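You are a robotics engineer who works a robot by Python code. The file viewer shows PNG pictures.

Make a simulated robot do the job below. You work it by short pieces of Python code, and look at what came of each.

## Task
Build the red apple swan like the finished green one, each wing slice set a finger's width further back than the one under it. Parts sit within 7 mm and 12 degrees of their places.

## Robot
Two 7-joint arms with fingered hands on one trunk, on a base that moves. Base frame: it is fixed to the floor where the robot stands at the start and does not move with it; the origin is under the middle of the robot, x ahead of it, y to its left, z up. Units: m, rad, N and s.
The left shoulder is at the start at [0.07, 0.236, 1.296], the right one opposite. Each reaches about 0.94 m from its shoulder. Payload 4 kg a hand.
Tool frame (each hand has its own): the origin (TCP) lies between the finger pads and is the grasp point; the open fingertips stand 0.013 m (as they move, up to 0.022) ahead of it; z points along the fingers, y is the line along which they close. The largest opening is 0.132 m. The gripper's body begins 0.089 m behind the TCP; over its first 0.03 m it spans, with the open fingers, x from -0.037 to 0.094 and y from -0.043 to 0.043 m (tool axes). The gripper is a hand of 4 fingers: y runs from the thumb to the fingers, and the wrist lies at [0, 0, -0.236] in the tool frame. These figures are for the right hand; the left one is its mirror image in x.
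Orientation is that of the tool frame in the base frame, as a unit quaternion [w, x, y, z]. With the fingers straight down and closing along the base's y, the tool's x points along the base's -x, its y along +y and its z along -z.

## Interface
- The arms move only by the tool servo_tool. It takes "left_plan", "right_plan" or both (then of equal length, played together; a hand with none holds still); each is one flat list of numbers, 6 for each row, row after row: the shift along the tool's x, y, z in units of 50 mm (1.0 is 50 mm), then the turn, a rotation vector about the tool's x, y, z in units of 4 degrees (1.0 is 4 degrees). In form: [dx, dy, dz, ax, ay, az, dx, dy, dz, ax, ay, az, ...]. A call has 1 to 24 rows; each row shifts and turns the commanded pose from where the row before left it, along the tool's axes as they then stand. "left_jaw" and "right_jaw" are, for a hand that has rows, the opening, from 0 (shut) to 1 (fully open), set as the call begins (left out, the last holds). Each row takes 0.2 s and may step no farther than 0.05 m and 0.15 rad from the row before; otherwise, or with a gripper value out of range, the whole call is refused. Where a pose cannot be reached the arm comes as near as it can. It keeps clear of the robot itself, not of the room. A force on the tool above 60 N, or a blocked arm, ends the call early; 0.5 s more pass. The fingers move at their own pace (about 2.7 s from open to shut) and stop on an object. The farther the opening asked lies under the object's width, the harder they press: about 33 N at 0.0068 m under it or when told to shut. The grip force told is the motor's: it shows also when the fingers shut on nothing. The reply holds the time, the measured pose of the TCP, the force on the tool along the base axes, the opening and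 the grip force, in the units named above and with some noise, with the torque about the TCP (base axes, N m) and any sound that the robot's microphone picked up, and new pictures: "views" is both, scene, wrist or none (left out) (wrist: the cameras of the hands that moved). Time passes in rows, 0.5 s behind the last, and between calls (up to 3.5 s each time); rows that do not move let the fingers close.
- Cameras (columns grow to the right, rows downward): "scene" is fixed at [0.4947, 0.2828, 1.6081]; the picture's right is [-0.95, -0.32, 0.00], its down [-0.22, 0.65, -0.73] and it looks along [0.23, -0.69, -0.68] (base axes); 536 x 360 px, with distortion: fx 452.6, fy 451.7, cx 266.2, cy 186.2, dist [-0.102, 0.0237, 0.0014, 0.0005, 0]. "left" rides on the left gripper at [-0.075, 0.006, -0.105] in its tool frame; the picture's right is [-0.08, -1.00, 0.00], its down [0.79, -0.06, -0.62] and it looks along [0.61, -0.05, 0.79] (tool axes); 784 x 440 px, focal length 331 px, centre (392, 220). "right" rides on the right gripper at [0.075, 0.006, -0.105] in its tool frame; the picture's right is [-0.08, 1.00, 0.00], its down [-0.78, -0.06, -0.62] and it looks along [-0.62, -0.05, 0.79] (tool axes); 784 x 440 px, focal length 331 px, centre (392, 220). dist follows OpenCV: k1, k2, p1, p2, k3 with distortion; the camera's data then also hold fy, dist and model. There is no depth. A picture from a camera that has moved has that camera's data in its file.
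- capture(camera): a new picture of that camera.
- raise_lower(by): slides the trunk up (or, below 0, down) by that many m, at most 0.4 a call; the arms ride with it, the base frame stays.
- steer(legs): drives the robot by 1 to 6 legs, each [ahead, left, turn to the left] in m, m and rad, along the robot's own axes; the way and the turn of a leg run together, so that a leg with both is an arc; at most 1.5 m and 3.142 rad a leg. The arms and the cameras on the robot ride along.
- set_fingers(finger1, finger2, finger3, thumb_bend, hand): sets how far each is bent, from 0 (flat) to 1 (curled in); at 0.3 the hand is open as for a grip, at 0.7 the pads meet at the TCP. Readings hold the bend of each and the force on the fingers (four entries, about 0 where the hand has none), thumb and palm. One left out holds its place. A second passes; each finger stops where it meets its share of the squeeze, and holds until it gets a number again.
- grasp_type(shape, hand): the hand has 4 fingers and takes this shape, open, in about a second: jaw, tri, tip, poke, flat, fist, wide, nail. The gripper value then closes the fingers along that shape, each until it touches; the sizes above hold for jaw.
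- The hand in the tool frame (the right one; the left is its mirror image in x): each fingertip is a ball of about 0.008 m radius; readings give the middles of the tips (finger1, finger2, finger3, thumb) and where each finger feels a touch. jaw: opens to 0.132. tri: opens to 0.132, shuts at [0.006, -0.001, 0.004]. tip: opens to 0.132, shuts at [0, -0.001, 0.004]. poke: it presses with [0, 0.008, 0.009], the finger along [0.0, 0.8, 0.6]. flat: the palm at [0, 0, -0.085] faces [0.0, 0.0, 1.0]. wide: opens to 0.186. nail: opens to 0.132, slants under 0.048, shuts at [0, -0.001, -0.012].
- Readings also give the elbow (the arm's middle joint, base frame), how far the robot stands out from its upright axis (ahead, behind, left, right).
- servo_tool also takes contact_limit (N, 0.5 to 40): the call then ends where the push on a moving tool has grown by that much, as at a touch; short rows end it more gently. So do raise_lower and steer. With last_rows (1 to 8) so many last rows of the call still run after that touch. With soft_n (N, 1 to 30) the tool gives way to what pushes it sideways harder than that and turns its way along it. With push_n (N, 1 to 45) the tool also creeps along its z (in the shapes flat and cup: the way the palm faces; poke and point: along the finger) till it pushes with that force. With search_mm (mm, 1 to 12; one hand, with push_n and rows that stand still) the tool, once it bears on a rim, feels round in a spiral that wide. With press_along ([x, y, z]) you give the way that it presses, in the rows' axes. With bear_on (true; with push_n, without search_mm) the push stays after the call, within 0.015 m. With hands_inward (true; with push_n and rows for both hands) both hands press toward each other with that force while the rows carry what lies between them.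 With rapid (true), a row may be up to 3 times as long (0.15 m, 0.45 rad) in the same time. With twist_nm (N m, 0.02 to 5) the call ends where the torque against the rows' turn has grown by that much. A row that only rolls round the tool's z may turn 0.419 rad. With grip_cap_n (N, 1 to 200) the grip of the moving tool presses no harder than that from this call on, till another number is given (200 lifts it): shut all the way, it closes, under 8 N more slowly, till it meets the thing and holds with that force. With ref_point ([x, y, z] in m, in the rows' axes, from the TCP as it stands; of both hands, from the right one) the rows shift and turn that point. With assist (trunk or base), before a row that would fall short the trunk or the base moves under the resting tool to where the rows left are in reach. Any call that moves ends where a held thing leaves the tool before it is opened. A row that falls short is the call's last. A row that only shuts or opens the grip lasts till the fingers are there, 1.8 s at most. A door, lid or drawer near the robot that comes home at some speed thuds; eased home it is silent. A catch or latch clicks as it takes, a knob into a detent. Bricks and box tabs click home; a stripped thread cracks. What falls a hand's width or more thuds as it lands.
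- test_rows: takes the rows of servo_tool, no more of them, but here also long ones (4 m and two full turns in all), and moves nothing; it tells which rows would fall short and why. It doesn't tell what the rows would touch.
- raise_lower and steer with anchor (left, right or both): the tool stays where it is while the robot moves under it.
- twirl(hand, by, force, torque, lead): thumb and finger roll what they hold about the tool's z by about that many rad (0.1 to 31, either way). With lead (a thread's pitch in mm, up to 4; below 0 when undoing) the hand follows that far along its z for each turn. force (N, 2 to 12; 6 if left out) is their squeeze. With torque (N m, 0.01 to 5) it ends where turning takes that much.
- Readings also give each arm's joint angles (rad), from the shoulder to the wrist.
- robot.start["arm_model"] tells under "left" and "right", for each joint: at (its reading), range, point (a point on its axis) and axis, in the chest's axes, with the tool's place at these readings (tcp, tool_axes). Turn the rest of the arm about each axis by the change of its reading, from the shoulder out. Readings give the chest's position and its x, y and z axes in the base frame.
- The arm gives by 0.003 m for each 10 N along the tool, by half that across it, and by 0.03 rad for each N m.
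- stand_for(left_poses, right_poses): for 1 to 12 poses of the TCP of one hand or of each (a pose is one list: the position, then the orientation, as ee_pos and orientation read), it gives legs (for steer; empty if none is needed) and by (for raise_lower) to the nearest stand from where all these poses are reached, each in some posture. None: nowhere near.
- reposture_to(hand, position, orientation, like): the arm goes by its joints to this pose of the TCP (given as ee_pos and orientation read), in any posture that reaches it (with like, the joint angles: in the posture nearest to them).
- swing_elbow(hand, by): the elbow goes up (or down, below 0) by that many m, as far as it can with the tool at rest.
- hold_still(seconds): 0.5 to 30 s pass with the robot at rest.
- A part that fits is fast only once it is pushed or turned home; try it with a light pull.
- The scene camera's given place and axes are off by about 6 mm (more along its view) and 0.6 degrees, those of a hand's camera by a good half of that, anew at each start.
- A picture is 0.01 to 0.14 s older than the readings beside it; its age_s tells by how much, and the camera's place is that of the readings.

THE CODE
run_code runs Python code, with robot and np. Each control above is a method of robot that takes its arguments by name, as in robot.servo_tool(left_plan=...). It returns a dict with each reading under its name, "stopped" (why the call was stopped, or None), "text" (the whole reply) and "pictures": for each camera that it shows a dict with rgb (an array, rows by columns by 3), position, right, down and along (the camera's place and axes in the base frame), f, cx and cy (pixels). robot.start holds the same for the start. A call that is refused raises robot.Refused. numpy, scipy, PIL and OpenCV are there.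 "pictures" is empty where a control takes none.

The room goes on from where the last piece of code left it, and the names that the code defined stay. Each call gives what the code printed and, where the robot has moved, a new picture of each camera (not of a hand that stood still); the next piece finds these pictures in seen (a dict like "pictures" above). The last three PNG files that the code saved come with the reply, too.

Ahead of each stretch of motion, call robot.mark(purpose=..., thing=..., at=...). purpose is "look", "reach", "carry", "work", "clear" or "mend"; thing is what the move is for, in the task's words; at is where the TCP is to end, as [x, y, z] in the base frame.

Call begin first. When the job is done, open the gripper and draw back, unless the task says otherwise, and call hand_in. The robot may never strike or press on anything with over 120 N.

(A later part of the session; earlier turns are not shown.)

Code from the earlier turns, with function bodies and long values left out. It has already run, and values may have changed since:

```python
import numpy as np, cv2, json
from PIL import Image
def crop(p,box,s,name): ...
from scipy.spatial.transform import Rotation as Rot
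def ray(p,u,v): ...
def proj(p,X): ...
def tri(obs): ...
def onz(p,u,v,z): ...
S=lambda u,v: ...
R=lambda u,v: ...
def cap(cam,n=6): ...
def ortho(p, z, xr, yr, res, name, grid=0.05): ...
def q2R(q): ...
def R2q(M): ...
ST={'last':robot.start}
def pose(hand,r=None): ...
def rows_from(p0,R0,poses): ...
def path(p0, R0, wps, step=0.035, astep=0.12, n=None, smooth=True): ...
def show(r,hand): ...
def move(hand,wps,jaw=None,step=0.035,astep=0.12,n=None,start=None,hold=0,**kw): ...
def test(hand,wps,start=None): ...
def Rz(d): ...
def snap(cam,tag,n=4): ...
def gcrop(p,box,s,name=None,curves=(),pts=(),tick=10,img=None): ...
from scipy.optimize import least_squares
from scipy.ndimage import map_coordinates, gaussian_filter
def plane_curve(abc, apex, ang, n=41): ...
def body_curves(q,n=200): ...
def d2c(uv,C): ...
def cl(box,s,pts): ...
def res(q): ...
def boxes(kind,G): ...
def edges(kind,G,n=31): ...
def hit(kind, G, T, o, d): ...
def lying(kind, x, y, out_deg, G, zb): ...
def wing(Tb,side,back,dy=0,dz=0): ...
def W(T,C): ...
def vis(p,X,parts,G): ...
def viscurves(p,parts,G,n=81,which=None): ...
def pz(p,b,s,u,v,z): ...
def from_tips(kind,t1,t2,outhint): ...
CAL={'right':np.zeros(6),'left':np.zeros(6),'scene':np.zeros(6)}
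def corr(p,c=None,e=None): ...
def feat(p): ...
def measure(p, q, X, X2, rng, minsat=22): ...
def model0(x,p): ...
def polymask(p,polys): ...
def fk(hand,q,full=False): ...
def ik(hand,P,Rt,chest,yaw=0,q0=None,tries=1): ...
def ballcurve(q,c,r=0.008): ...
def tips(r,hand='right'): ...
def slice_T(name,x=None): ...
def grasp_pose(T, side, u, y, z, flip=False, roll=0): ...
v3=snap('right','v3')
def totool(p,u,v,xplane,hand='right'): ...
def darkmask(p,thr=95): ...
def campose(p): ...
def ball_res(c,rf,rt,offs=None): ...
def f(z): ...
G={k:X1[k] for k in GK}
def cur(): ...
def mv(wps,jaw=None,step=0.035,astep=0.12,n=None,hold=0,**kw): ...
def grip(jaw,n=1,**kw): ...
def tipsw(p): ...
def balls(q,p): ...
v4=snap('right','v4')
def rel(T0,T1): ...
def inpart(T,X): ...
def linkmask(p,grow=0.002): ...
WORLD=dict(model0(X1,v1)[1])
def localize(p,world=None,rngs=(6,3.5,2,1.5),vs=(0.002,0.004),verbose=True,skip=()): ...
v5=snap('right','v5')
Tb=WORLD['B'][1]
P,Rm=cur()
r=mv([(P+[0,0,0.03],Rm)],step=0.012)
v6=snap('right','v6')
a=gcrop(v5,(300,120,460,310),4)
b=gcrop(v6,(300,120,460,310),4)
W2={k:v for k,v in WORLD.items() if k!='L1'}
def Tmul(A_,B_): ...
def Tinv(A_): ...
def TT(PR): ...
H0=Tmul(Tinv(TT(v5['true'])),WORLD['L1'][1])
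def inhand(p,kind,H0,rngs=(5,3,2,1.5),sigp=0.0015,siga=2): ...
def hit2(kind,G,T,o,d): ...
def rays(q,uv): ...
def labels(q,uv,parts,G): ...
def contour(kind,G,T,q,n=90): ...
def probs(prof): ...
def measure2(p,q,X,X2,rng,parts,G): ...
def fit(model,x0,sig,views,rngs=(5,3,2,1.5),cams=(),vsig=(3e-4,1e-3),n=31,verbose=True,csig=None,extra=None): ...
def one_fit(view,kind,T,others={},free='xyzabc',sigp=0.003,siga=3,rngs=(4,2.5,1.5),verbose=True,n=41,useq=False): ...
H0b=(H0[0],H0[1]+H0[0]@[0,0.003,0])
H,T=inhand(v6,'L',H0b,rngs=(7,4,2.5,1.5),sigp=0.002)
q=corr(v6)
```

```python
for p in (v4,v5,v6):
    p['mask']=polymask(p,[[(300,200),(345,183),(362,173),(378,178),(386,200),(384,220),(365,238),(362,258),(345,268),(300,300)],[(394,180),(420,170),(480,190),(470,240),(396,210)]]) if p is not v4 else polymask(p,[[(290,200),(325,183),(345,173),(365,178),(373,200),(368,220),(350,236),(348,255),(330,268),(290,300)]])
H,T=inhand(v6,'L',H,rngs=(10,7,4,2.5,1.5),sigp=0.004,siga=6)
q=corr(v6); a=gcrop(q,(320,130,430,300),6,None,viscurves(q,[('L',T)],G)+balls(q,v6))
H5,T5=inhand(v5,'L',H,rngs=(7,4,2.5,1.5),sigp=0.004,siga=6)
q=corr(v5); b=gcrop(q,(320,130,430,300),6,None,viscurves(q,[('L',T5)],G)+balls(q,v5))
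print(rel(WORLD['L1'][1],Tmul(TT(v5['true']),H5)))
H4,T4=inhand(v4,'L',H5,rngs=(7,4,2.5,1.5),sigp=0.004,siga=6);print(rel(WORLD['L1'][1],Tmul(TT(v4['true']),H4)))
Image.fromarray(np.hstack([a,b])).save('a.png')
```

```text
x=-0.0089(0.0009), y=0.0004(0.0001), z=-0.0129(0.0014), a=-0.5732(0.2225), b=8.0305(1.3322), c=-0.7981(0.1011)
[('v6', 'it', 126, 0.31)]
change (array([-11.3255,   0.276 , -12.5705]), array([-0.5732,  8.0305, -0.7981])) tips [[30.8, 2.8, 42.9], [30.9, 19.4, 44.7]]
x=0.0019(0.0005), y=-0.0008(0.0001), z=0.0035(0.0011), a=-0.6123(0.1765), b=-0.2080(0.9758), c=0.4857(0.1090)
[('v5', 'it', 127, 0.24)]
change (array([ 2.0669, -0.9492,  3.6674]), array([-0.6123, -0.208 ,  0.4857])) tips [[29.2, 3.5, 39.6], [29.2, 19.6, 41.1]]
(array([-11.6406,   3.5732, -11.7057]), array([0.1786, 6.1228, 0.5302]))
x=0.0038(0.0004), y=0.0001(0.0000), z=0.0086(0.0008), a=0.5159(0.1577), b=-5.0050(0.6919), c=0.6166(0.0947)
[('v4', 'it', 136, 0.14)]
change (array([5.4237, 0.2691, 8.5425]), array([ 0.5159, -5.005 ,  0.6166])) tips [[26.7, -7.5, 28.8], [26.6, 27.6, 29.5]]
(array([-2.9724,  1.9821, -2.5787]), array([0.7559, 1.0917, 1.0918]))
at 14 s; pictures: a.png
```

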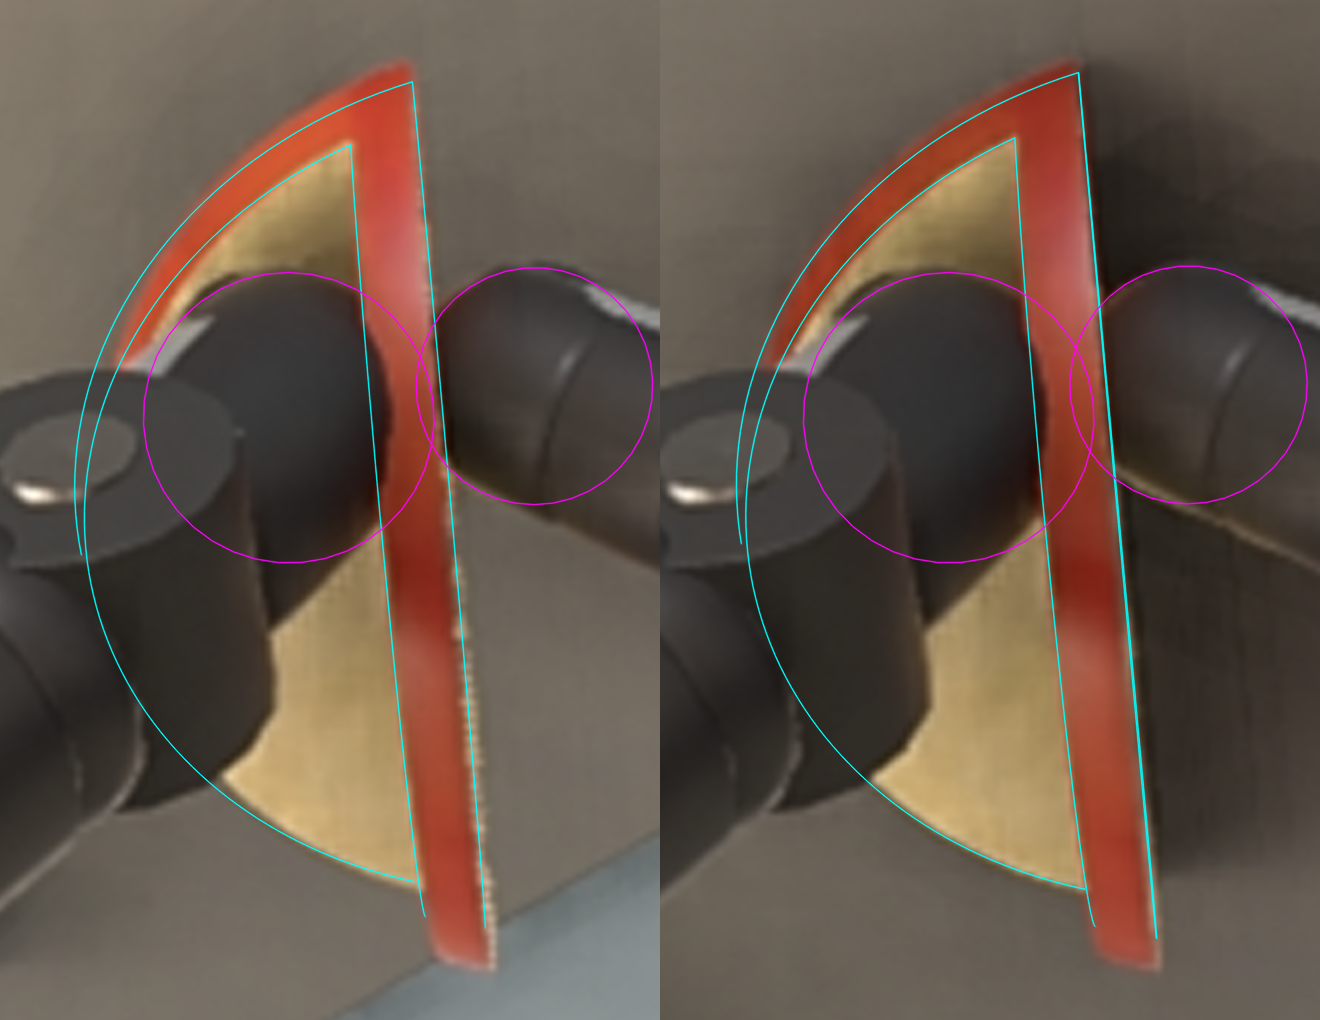

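```python
def scaledG(sx,sy,sz): return dict(a=G['a']*sx,b=G['b']*sy,c=G['c']*sz,y0=G['y0']*sy,t=G['t']*sy,z0=G['z0']*sz,tz=G['tz']*sz)
def held_fit(p,kind,H0,piv,rngs=(7,4,2.5,1.5),sigp=0.002,siga=3,sy0=0.92,sxs=0.002,name='a.png',box=(320,120,440,310)):
    Tc=TT(campose(p)); p['skip']=[]; T=Tmul(Tc,H0); piv=np.array(piv)
    def mk(x,sc=True):
        Rn=T[0]@Rot.from_rotvec(np.radians([x['a'],x['b'],x['c']])).as_matrix(); S=np.array([x['sx'],x['sy'],x['sx']]) if sc else 1
        return Rn,T[1]+T[0]@(piv+np.array([x['x'],x['y'],x['z']]))-Rn@(piv*S)
    model=lambda x,v:(scaledG(x['sx'],x['sy'],x['sx']),{'it':(kind,mk(x))})
    x0={k:0. for k in 'xyzabc'}; x0.update(sx=1.,sy=sy0); sg={k:(sigp if k in 'xyz' else siga) for k in 'xyzabc'}; sg.update(sx=sxs,sy=0.05)
    x,_,qs=fit(model,x0,sg,[p],rngs=rngs,vsig=None,verbose=2,n=41)
    H=Tmul(Tinv(Tc),mk(x,False)); print('tips',inpart(H,np.array(p['r']['right_fingertips']))[[1,3]].round(1).tolist(),'rot in tool',np.degrees(Rot.from_matrix(H[0]@H0[0].T).as_rotvec()))
    Gx,d=model(x,p); im=gcrop(qs[0],box,5,name,viscurves(qs[0],list(d.values()),Gx)+balls(qs[0],p))
    return H,im
H5,a=held_fit(v5,'L',H0b,[0.025,0.0116,0.027],sxs=0.02)
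H6,b=held_fit(v6,'L',H5,[0.025,0.0116,0.027],sxs=0.02)
H5,c=held_fit(v5,'L',H0b,[0.025,0.0116,0.027])
H6,d=held_fit(v6,'L',H5,[0.025,0.0116,0.027])
print(rel(WORLD['L1'][1],Tmul(TT(v5['true']),H5)))
Image.fromarray(np.hstack([a,b,d])).save('a.png')
```

```text
x=-0.0022(0.0009), y=0.0004(0.0001), z=-0.0000(0.0015), a=0.1806(0.1572), b=0.2195(0.8886), c=0.5555(0.0959), sx=0.9874(0.0148), sy=0.8875(0.0127)
[('v5', 'it', 129, 0.11)]
tips [[23.8, 3.8, 24.6], [23.9, 20.0, 26.1]] rot in tool [ 0.1822 -0.1966 -0.5635]
x=-0.0007(0.0009), y=0.0004(0.0001), z=-0.0011(0.0015), a=0.4732(0.1622), b=-0.2280(0.9393), c=-0.4420(0.0922), sx=0.9935(0.0152), sy=0.8310(0.0120)
[('v6', 'it', 128, 0.16)]
tips [[24.2, 2.9, 25.4], [24.6, 19.6, 27.2]] rot in tool [0.4723 0.2052 0.454 ]
x=-0.0027(0.0006), y=0.0004(0.0001), z=-0.0004(0.0014), a=0.2057(0.1564), b=-0.2579(0.7307), c=0.5790(0.0954), sx=0.9998(0.0020), sy=0.8936(0.0115)
[('v5', 'it', 128, 0.13)]
tips [[24.3, 3.8, 25.0], [24.4, 19.9, 26.5]] rot in tool [ 0.2061  0.2814 -0.5678]
x=-0.0006(0.0006), y=0.0004(0.0001), z=-0.0012(0.0014), a=0.4483(0.1618), b=0.1205(0.7507), c=-0.4686(0.0925), sx=0.9999(0.0020), sy=0.8350(0.0106)
[('v6', 'it', 128, 0.16)]
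tips [[24.6, 2.9, 25.9], [24.9, 19.5, 27.6]] rot in tool [ 0.4486 -0.1442  0.4616]
(array([-2.506 ,  3.2852, -0.5778]), array([ 0.2057, -0.2579,  0.579 ]))
at 14 s; pictures: a.png
```

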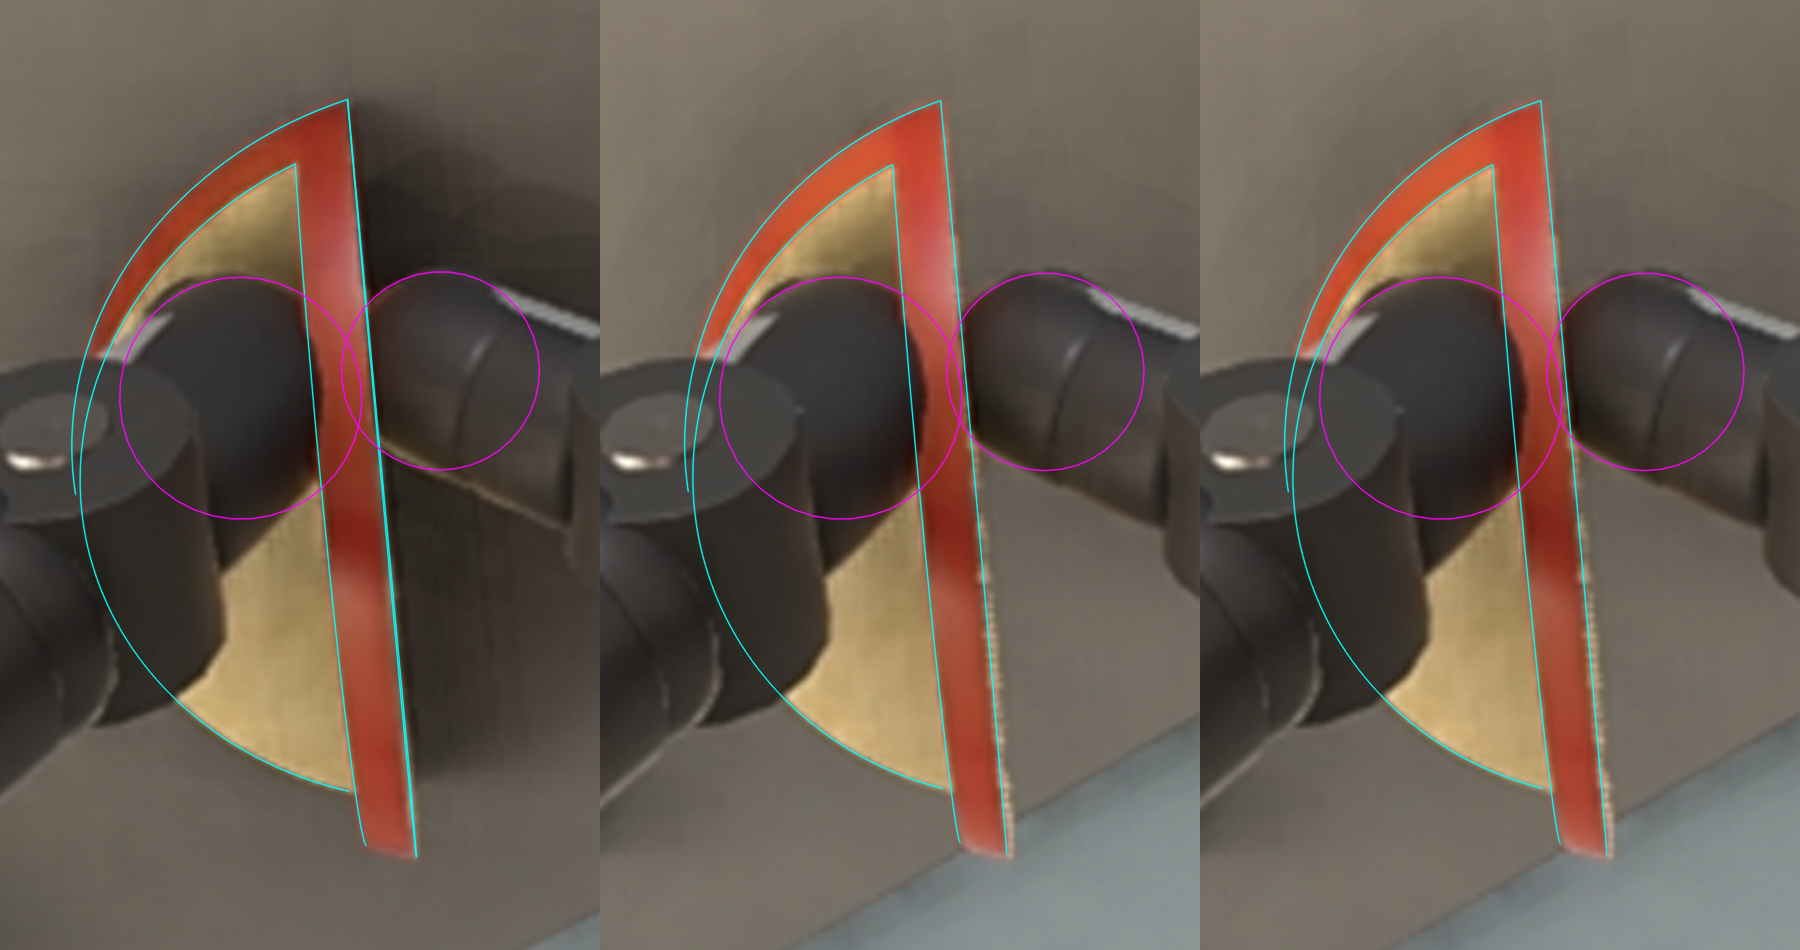

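```python
from scipy.spatial import cKDTree
def inside(kind,X,m=0):
    r=np.sqrt((X[:,0]/G['a'])**2+(X[:,1]/G['b'])**2+(X[:,2]/G['c'])**2); d=np.full(len(X),1.)
    for ya,yb,za,zb in boxes(kind,G):
        d=np.minimum(d,np.max([(r-1)*0.0433,ya-X[:,1],X[:,1]-yb,za-X[:,2],X[:,2]-zb],0))
    return d
g=np.arange(-0.0445,0.0446,0.0006); GX=np.stack(np.meshgrid(g,g,g[g>-0.001],indexing='ij'),-1).reshape(-1,3)
SURF={};COM={};TREE={}
for k in 'BLMS':
    d=inside(k,GX); COM[k]=GX[d<0].mean(0); SURF[k]=np.vstack([GX[(d<0.0001)&(d>-0.0005)]]+edges(k,G,200)); TREE[k]=cKDTree(SURF[k]); print(k,COM[k],(d<0).sum()*0.6**3/1000,'cm3',len(SURF[k]))
def finger_spheres(tf,tt):
    out=[]
    for tip,r0,dip,pip in ((tf,0.008,np.array([0,0.0185,-0.0145]),np.array([0,0.040,-0.040])),(tt,0.0097,np.array([0,-0.0145,-0.017]),np.array([0,-0.046,-0.037]))):
        tip=np.array(tip,float)
        for s in np.linspace(0,1,9): out.append((tip+dip*s,r0+0.0008*s))
        out.append((tip+dip,r0+0.003))
        for s in np.linspace(0,1,6): out.append((tip+dip+(pip-tip-dip)*s,r0+0.002))
    return np.array([o[0] for o in out]),np.array([o[1] for o in out])
def clear_f(Tt,parts,tf,tt):
    C,rr=finger_spheres(tf,tt); Cw=W(Tt,C); best=(1,None)
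    for n_,(k,T) in parts.items():
        L=(Cw-T[1])@T[0]; d=TREE[k].query(L)[0]; d=np.where(inside(k,L)<0,-d,d)-rr; i=d.argmin()
        if d[i]<best[0]: best=(d[i],n_+':%d'%i)
    return best
def clear_s(kind,Ts,parts):
    X=W(Ts,np.vstack(edges(kind,G,120)+[SURF[kind][::15]])); best=1
    for n_,(k,T) in parts.items(): best=min(best,inside(k,(X-T[1])@T[0]).min())
    return best
def hover(kind,side,back,h,roll,gap=0.0007,pitch=0,Tb_=None):
    # seat pose, rolled outward about its apex line, raised by h at the apex
    k='LMS'.index(kind); Rs,ps=wing(Tb_ or Tb,side,back); ap=np.array([0,G['y0']+k*G['t'],G['z0']+k*G['tz']])
    Rn=Rs@Rot.from_euler('xy',[-roll,side*pitch],degrees=True).as_matrix()
    return Rn,ps+Rs@(ap+[0,gap,h])-Rn@ap
def centre_wall(H,kind,r):
    t=inpart(H,np.array(r['right_fingertips']))/1000; k='LMS'.index(kind); sg=np.sign(t[3,1]-t[1,1])
    mid=((t[1,1]+sg*0.008)+(t[3,1]-sg*0.0097))/2
    return H[0],H[1]+H[0]@[0,mid-(G['y0']+(k+0.5)*G['t']),0]
HL=centre_wall(H6,'L',v6['r']); t=v6['r']['right_fingertips']; print(inpart(HL,np.array(t))[[1,3]])
def scan(kind,side,H,parts,tf,tt,backs,rolls,want=0.0012,opn=0.0055):
    for back in backs:
        for roll in rolls:
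            for h in np.arange(0,0.025,0.0005):
                Ts=hover(kind,side,back,h,roll); Tt=Tmul(Ts,Tinv(H))
                c1=clear_f(Tt,parts,tf,tt); c2=clear_f(Tt,parts,np.array(tf)+[0,opn,0],np.array(tt)-[0,opn,0])
                if min(c1[0],c2[0])>want and clear_s(kind,Ts,parts)>0: break
            X=W(Ts,SURF[kind][::5]); seat=wing(Tb,side,back); k='LMS'.index(kind)
            print('back %.1f roll %d h %.1f comfall %.1f lowest %.1f'%(back*1e3,roll,h*1e3,(W(Ts,COM[kind])-W(seat,COM[kind]))[2]*1e3,(X[:,2].min()-seat[1][2]-G['z0']-k*G['tz'])*1e3),c1,c2)
scan('L',-1,HL,{'B':WORLD['B']},t[1],t[3],[0.012,0.0135,0.019],[0,6,10,14])
```

```text
B [-0.      0.0001  0.0126] 90.18064799999999 cm3 52299
L [-0.      0.0178  0.0178] 17.066591999999996 cm3 23034
M [-0.      0.0211  0.0215] 12.566664 cm3 16915
S [0.     0.0257 0.0252] 9.335951999999999 cm3 9510
[[24.5534  4.191  25.901 ]
 [24.9431 20.8031 27.6491]]
back 12.0 roll 0 h 11.5 comfall 11.5 lowest 11.5 (np.float64(0.0013309029308500638), 'B:0') (np.float64(0.001222379533879648), 'B:0')
back 12.0 roll 6 h 11.0 comfall 10.0 lowest 7.5 (np.float64(0.0014018887187228733), 'B:0') (np.float64(0.0015731406189115303), 'B:0')
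back 12.0 roll 10 h 10.5 comfall 8.8 lowest 4.7 (np.float64(0.0013205456246818768), 'B:0') (np.float64(0.001608165414982302), 'B:0')
back 12.0 roll 14 h 10.0 comfall 7.6 lowest 1.9 (np.float64(0.001298985085587628), 'B:0') (np.float64(0.0016698814820787031), 'B:0')
back 13.5 roll 0 h 10.0 comfall 10.0 lowest 10.0 (np.float64(0.0014318684989404109), 'B:0') (np.float64(0.0012280218702974254), 'B:0')
back 13.5 roll 6 h 9.5 comfall 8.5 lowest 6.0 (np.float64(0.0013999938905115295), 'B:0') (np.float64(0.0015640769101583317), 'B:0')
back 13.5 roll 10 h 9.0 comfall 7.3 lowest 3.2 (np.float64(0.0013292621976525813), 'B:0') (np.float64(0.0016175800965950622), 'B:0')
back 13.5 roll 14 h 8.5 comfall 6.1 lowest 0.4 (np.float64(0.0013017644672043676), 'B:0') (np.float64(0.0016965395890112568), 'B:0')
back 19.0 roll 0 h 3.5 comfall 3.5 lowest 3.5 (np.float64(0.0015024024773404917), 'B:0') (np.float64(0.0014378385087078158), 'B:0')
back 19.0 roll 6 h 3.5 comfall 2.5 lowest 0.0 (np.float64(0.002007668357395343), 'B:0') (np.float64(0.0021356080627078586), 'B:0')
back 19.0 roll 10 h 6.0 comfall 4.3 lowest 0.2 (np.float64(0.0036116853480607433), 'B:0') (np.float64(0.003860705420459522), 'B:0')
back 19.0 roll 14 h 8.0 comfall 5.6 lowest -0.1 (np.float64(0.005086084789641112), 'B:0') (np.float64(0.005532504444244841), 'B:0')
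at 14 s; pictures: none, as the robot has not moved
```

```python
def sstep(t): t=np.clip(t,0,1); return t*t*(3-2*t)
def arc(p0,R0,p1,R1,ztop,n=None,lead=0.12,tail=0.1,turn=None,up=0.35,down=0.35):
    rv=Rot.from_matrix(R1@R0.T).as_rotvec(); 
    if turn is None: turn=np.degrees(rv[2])
    rest=Rot.from_matrix(R1@(Rz(turn)@R0).T).as_rotvec()
    def ease(t,a=0.25):
        t=np.clip(t,0,1); v=1/(1-a)
        return v*t*t/(2*a) if t<a else (1-v*(1-t)**2/(2*a) if t>1-a else v*(t-a/2))
    for N in ([n] if n else range(5,25)):
        ps=[]
        for i in range(1,N+1):
            t=i/N; s=ease((t-lead)/(1-lead-tail)); sr=ease((t-lead*0.5)/(1-lead*0.5-tail*0.5),0.12)
            p=p0+(p1-p0)*s; p[2]=p0[2]+(ztop-p0[2])*sstep(t/up)+(p1[2]-ztop)*sstep((t-1+down)/down)
            ps.append((p,Rot.from_rotvec(rest*sr).as_matrix()@Rz(turn*sr)@R0))
        rw=np.array(rows_from(p0,R0,ps)).reshape(-1,6); ms=np.linalg.norm(rw[:,:3],axis=1).max()*0.05; ma=np.linalg.norm(rw[:,3:],axis=1).max()*np.radians(4)
        if ms<0.036 and ma<0.142: break
    print('arc rows',N,'max step',round(ms,3),round(ma,3))
    return ps
OBST={'neck':(np.array([0.638,-0.222]),0.028,0.906),'gneck':(np.array([0.535,-0.447]),0.028,0.928),'green':(np.array([0.555,-0.462]),0.06,0.877)}
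def check(ps,held=None):
    pts=[([0,0,0.014],0.01),([0,0.03,0.01],0.01),([0,-0.03,0.01],0.01)]+[([sx*0.023,y,z],0.011) for sx in (1,-1) for y,z in ((0.074,0.013),(0.09,0.008),(0.103,-0.002))]+[([0.085,0.006,-0.075],0.03)]
    if held is not None: pts+=[(x,0.0) for x in W(held[1],np.vstack(edges(held[0],G,7)))]
    X=np.array([p[0] for p in pts]); rr=np.array([p[1] for p in pts]); out={}
    for n_,(c,r0,top) in OBST.items():
        best=1
        for P,Rm in ps:
            Y=X@Rm.T+P; best=min(best,np.maximum(np.linalg.norm(Y[:,:2]-c,axis=1)-r0-rr,Y[:,2]-top).min())
        out[n_]=round(best,3)
    print('clearances',out)
def play(p0,R0,ps,jaw=None,**kw):
    a={'right_plan':rows_from(p0,R0,ps)}
    if jaw is not None:a['right_jaw']=float(jaw)
    r=robot.servo_tool(**a,**kw); ST['last']=r; show(r,'right'); p,Rm=pose('right')
    print('  err mm',(p-ps[-1][0])*1000,'deg',np.degrees(Rot.from_matrix(Rm@ps[-1][1].T).as_rotvec()),'bend',r['right_bend'],'tips',r['right_fingertips'][1],r['right_fingertips'][3])
    if 'sound' in r['text'] or 'heard' in r['text']: print(r['text'])
    return r
Ts=hover('L',-1,0.013,0.0095+0.02,9,gap=0.002); Tt=Tmul(Ts,Tinv(HL))
p0,R0=pose('right'); ps=arc(p0,R0,Tt[1],Tt[0],0.945,up=0.3,down=0.25); check(ps,('L',HL))
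print(robot.test_rows(right_plan=rows_from(p0,R0,ps))['text'])
robot.mark(purpose='carry',thing='large red wing slice',at=(Tt[1]-[0,0,0.02]).tolist())
r=play(p0,R0,ps,jaw=0.0,grip_cap_n=2.5)
v7=snap('right','v7'); lf3=snap('left','l3')
gcrop(v7,(250,100,530,380),4,'a.png'); gcrop(lf3,(630,140,784,330),5,'b.png');
```

```text
arc rows 20 max step 0.017 0.14
clearances {'neck': np.float64(0.03), 'gneck': np.float64(0.04), 'green': np.float64(0.027)}
every row is in reach
right fingertips at the last pose, as now bent (base frame): [[0.504, -0.356, 0.908], [0.581, -0.362, 0.889], [0.52, -0.313, 0.908], [0.596, -0.367, 0.887]]
t 18.2 stop None pos [ 0.588  -0.3651  0.8922] q [-0.057 -0.562  0.82   0.089] F [0.1, -0.7, -0.2] w 0.0 gf 2.3 ff [0.0, 2.4, 0.1, 0.1, 2.7, 0.0]
  err mm [-0.7094 -0.3875 -0.8197] deg [ 0.3867  0.0481 -0.0588] bend [0.11, 0.7, 0.11, 0.7] tips [-0.0005, 0.0069, 0.0048] [0.0, -0.0095, 0.003]
at 18 s; pictures: scene, right, a.png, b.png
```

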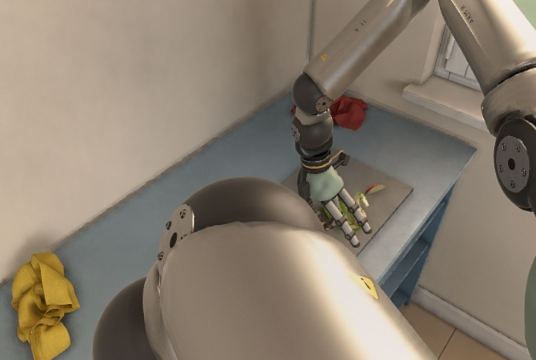

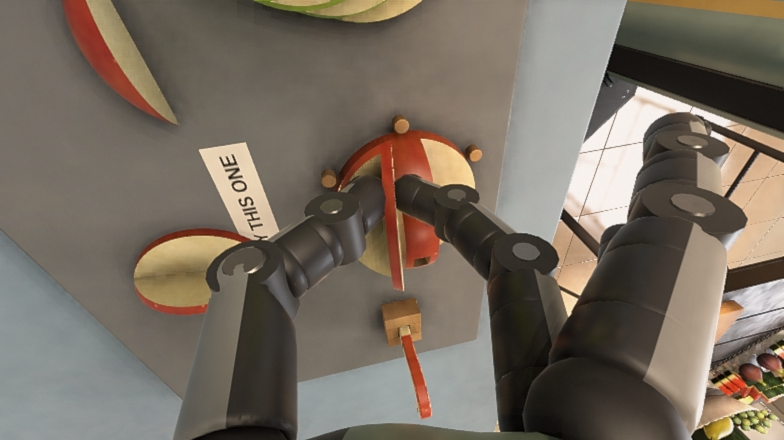

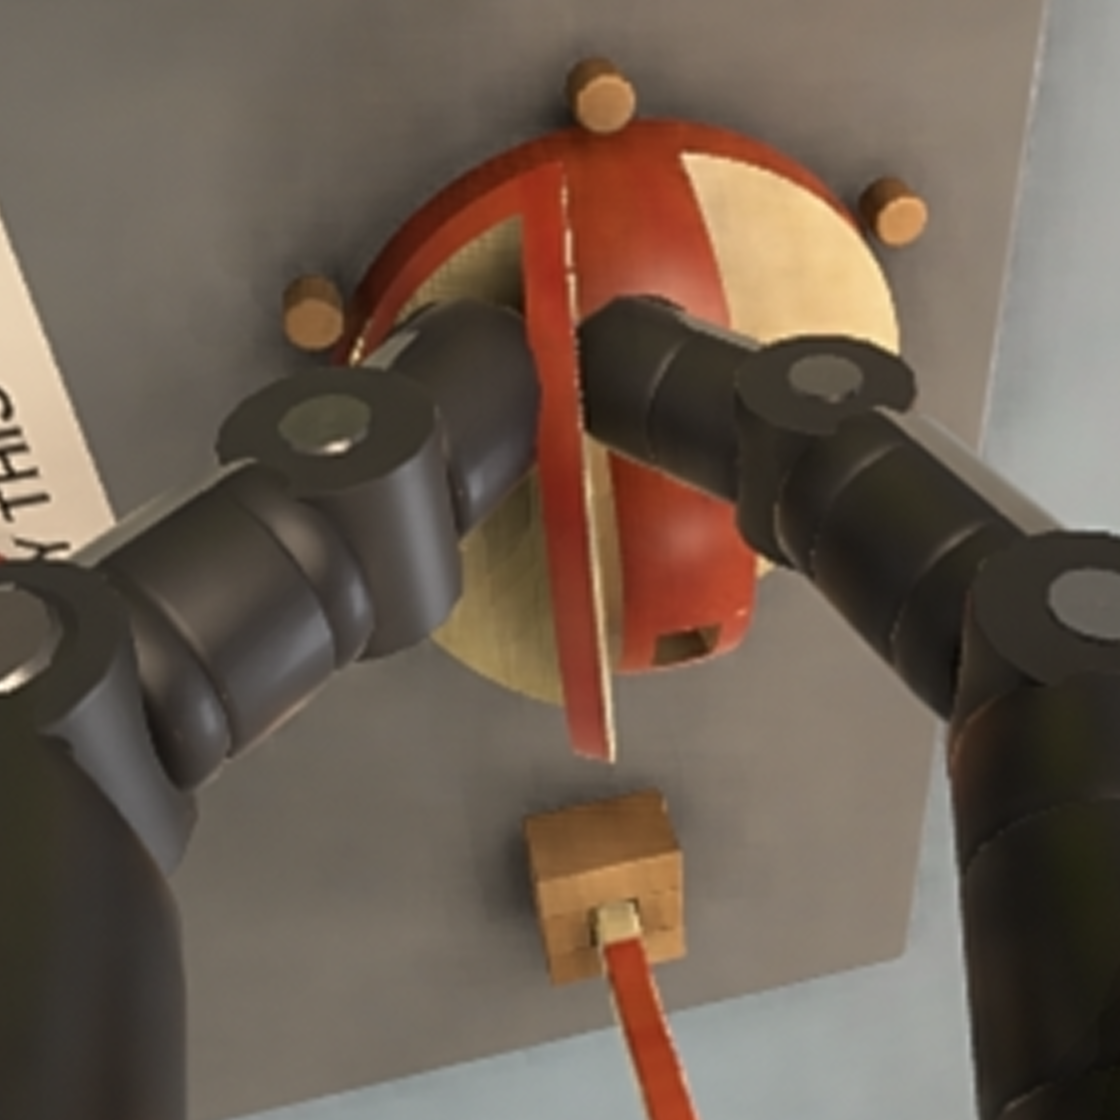

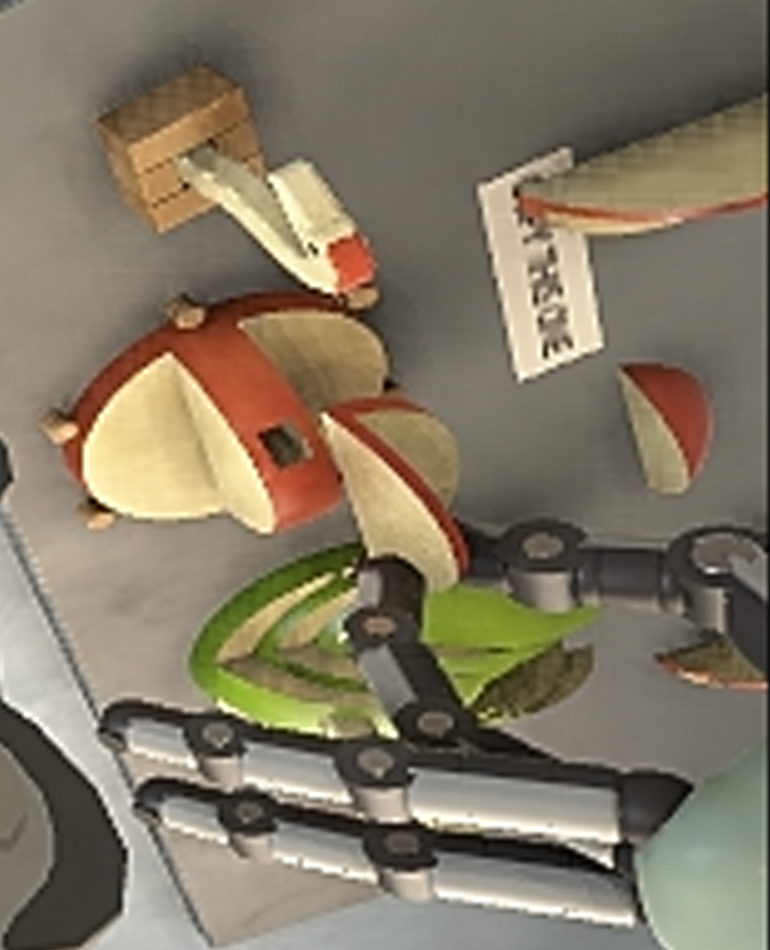

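```python
CLOSED=[[(175,440),(185,330),(205,300),(205,258),(235,238),(262,240),(303,214),(306,200),(330,189),(347,180),(362,172),(378,176),(386,195),(385,213),(367,234),(367,250),(355,264),(335,270),(300,305),(300,440)],
[(393,180),(410,171),(425,174),(445,183),(470,184),(482,195),(482,207),(520,232),(548,236),(560,258),(560,290),(610,205),(640,115),(715,110),(750,220),(710,440),(490,440),(485,283),(450,245),(433,226),(394,210)]]
def closedmask(p): return polymask(p,CLOSED)
v7['mask']=closedmask(v7)
Ww=dict(W2); Ww['_held']=('L',Tmul(TT(campose(v7)),HL))
Pt,Rt=localize(v7,Ww); print('true-ee',(Pt-pose('right')[0])*1000)
H7,a=held_fit(v7,'L',HL,[0.025,0.0178,0.027],sy0=0.84,rngs=(4,2.5,1.5),sigp=0.001,siga=1.5,name='b.png')
H7=centre_wall(H7,'L',v7['r']); print(rel(HL,H7))
print('slice vs seat',rel(wing(Tb,-1,0.012),Tmul(TT(v7['true']),H7)))
gcrop(v7['q'],(50,0,520,330),3.2,'a.png',viscurves(v7['q'],list(W2.values()),G));
```

```text
[('v7', 'B', 44, 0.12), ('v7', 'G', 15, 0.2), ('v7', 'gL-1', 8, 0.2), ('v7', 'gM-1', 12, 0.25), ('v7', 'L2', 66, 0.21), ('v7', 'S1', 56, 0.16)]
TCP true-reported mm [-0.4747 -1.263   0.0391] deg [-0.0364  0.1374 -0.1312]
true-ee [-0.3834 -1.6054  0.1868]
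x=-0.0001(0.0005), y=-0.0001(0.0001), z=-0.0003(0.0009), a=-0.5633(0.4969), b=-0.3432(0.5636), c=0.3263(0.2235), sx=0.9998(0.0020), sy=0.8431(0.0157)
[('v7', 'it', 62, 0.2)]
tips [[24.5, 4.5, 26.9], [25.0, 20.9, 28.0]] rot in tool [-0.5637  0.3592 -0.308 ]
(array([ 0.1849, -0.3398, -0.2993]), array([-0.5633, -0.3432,  0.3263]))
slice vs seat (array([ 3.1757,  0.0386, 30.3558]), array([-9.7986,  0.0368,  0.0463]))
at 18 s; pictures: b.png, a.png
```

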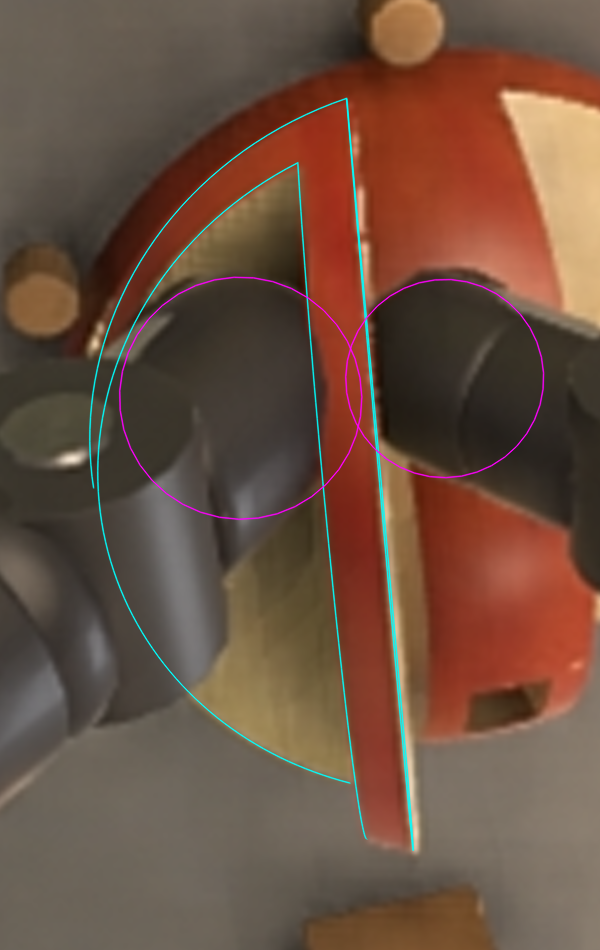

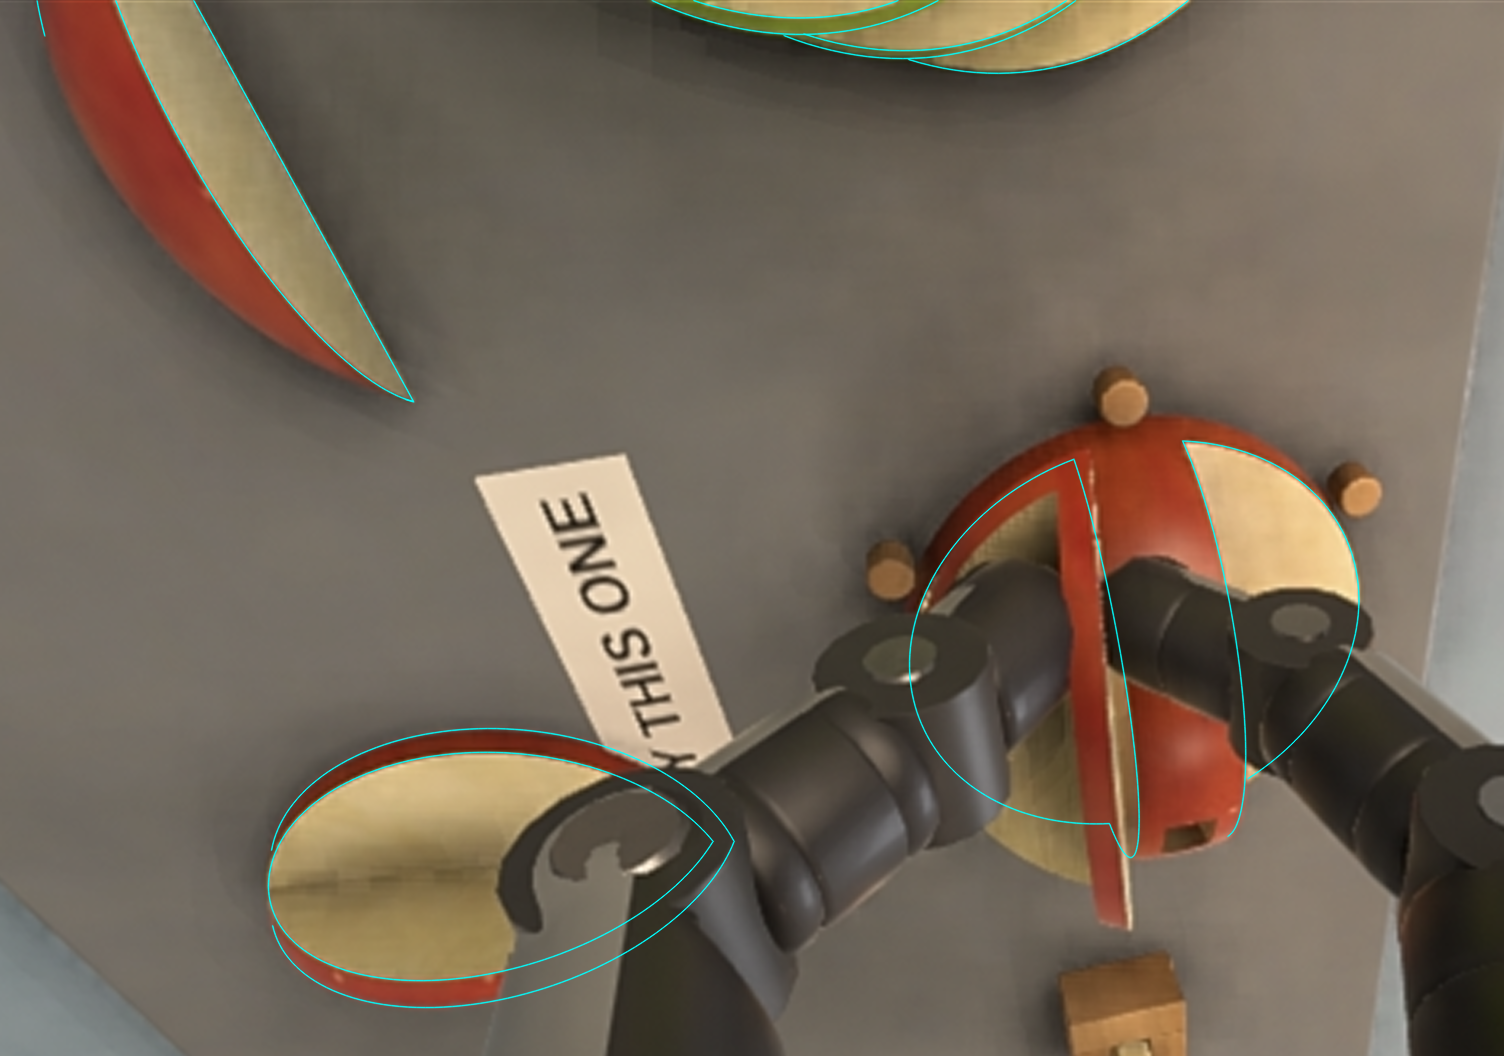

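```python
def goto_true(p,Pt,Rt,step=0.01,n=None,jaw=None,**kw):
    p0,R0=p['true']; ps=path(p0,R0,[(Pt,Rt)],step,0.1,n); e0,E0=pose('right')
    a={'right_plan':rows_from(p0,R0,ps)}
    if jaw is not None:a['right_jaw']=float(jaw)
    r=robot.servo_tool(**a,**kw); ST['last']=r; show(r,'right'); e1,E1=pose('right')
    print('  rows',len(ps),'step err mm',((e1-e0)-(Pt-p0))*1000,'tips',r['right_fingertips'][1],r['right_fingertips'][3])
    if 'sound' in r['text'] or 'heard' in r['text']: print(r['text'])
    return r
def apex_state(kind,side,back,Ts):
    k='LMS'.index(kind); ap=np.array([0,G['y0']+k*G['t'],G['z0']+k*G['tz']]); S=wing(Tb,side,back)
    d=inpart(S,W(Ts,ap))[0]-ap*1000; a=rel(S,Ts)[1]
    print('%s side %d: back %.1f (nominal %.0f), gap %.1f, up %.1f, roll out %.1f, nose down %.1f, nose out %.1f'%(kind,side,back*1000-side*d[0],back*1000,d[1],d[2],-a[0],side*a[1],side*a[2]))
Ts=hover('L',-1,0.0125,0.010,9.8,gap=0.001); Tt=Tmul(Ts,Tinv(H7))
print(clear_f(Tt,{'B':WORLD['B']},t[1],t[3]),clear_s('L',Ts,{'B':WORLD['B']}))
r=goto_true(v7,Tt[1],Tt[0],step=0.008)
v8=snap('right','v8'); v8['mask']=closedmask(v8)
Ww=dict(W2); Ww['_held']=('L',Tmul(TT(campose(v8)),H7))
Pt,Rt=localize(v8,Ww); print('true-ee',(Pt-pose('right')[0])*1000)
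H8,a=held_fit(v8,'L',H7,[0.025,0.0178,0.027],sy0=0.84,rngs=(4,2.5,1.5),sigp=0.001,siga=1.5,name='b.png')
H8=centre_wall(H8,'L',v8['r']); print(rel(H7,H8))
apex_state('L',-1,0.012,Tmul(TT(v8['true']),H8)); print(clear_f(TT(v8['true']),{'B':WORLD['B']},t[1],t[3]))
lf4=snap('left','l4'); gcrop(lf4,(630,180,760,280),8,'a.png');
```

```text
(np.float64(0.0015020496641460993), 'B:0') 0.000999999999999869
t 20.0 stop None pos [ 0.5881 -0.3618  0.8727] q [-0.056 -0.561  0.821  0.087] F [0.1, 0.2, 0.6] w 0.0 gf 2.4 ff [0.0, 3.1, 0.0, 0.0, 3.0, 0.0]
  rows 4 step err mm [-0.4343  0.6289 -0.8278] tips [-0.0005, 0.0069, 0.0048] [0.0, -0.0095, 0.003]
[('v8', 'B', 49, 0.46), ('v8', 'G', 11, 0.17), ('v8', 'gL-1', 10, 0.17), ('v8', 'gM-1', 1, 0.88), ('v8', 'L2', 58, 0.22), ('v8', 'S1', 55, 0.15)]
TCP true-reported mm [ 0.3019 -1.383  -0.5581] deg [-0.0749 -0.0541 -0.1624]
true-ee [-0.0896 -0.8259  0.6559]
x=-0.0002(0.0004), y=-0.0001(0.0001), z=-0.0001(0.0008), a=0.4549(0.3187), b=-0.2168(0.5123), c=-0.3308(0.1583), sx=0.9999(0.0020), sy=0.8643(0.0114)
[('v8', 'it', 66, 0.16)]
tips [[24.8, 4.3, 27.1], [25.3, 20.8, 28.1]] rot in tool [0.4581 0.2007 0.3364]
(array([-0.2412,  0.364 , -0.3157]), array([ 0.4549, -0.2168, -0.3308]))
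L side -1: back 11.0 (nominal 12), gap 0.7, up 9.3, roll out 9.1, nose down 0.3, nose out 0.3
(np.float64(0.00022617743769394807), 'B:0')
at 20 s; pictures: scene, right, b.png, a.png
```

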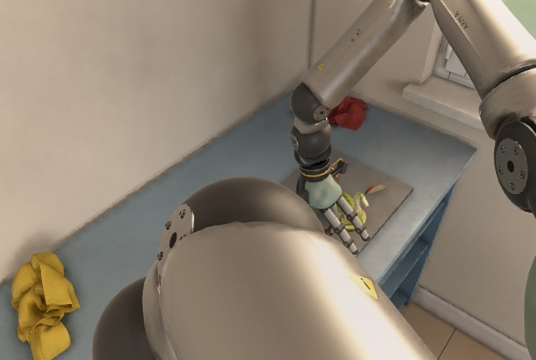

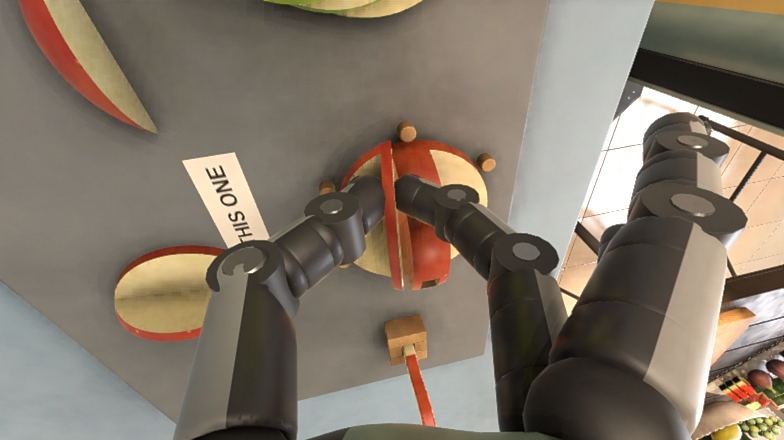

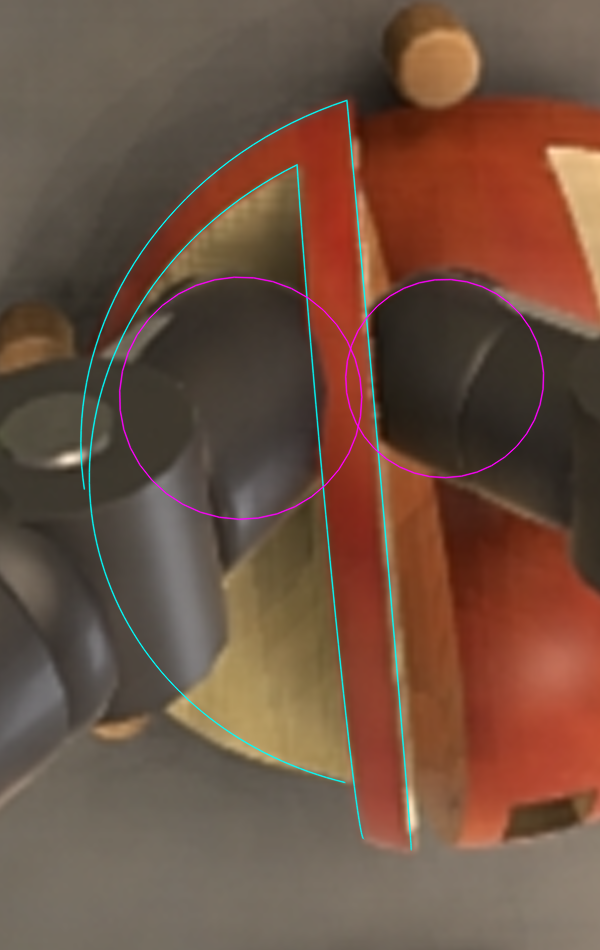

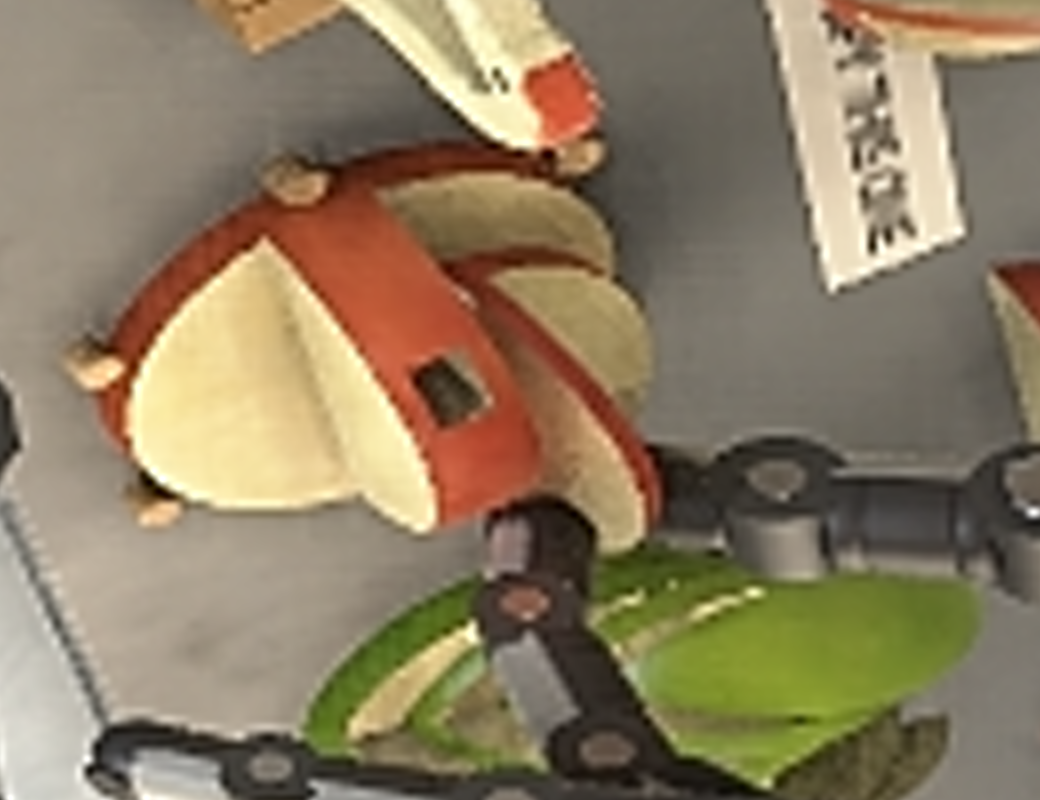

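```python
BACK=Tb[0]@np.array([-1.,0,0])
p0,R0=pose('right')
robot.mark(purpose='clear',thing='large red wing slice',at=(p0+[0,0,0.04]).tolist())
a=p0+BACK*0.001
ps=[(a,R0)]*3+[(a+[0,0,z]+BACK*z*0.15+R0[:,1]*-0.0*z,R0) for z in (0.004,0.013,0.026,0.036,0.04)]
r=play(p0,R0,ps,jaw=0.09)
v9=snap('right','v9'); v9['mask']=linkmask(v9,0.0)
lf5=snap('left','l5'); gcrop(lf5,(630,180,760,280),8,'b.png')
gcrop(v9,(280,50,540,310),4,'a.png');
```

```text
t 22.8 stop None pos [ 0.5859 -0.3672  0.9139] q [-0.056 -0.561  0.821  0.088] F [0.0, 0.4, -0.1] w 0.011 gf 0.1 ff [0.0, 0.0, 0.0, 0.1, 0.0, 0.0]
  err mm [0.3272 1.1279 1.2   ] deg [ 0.0941  0.0643 -0.0064] bend [0.02, 0.67, 0.02, 0.67] tips [0.0004, 0.0133, 0.0055] [0.0003, -0.0158, 0.004]
at 23 s; pictures: scene, right, b.png, a.png
```

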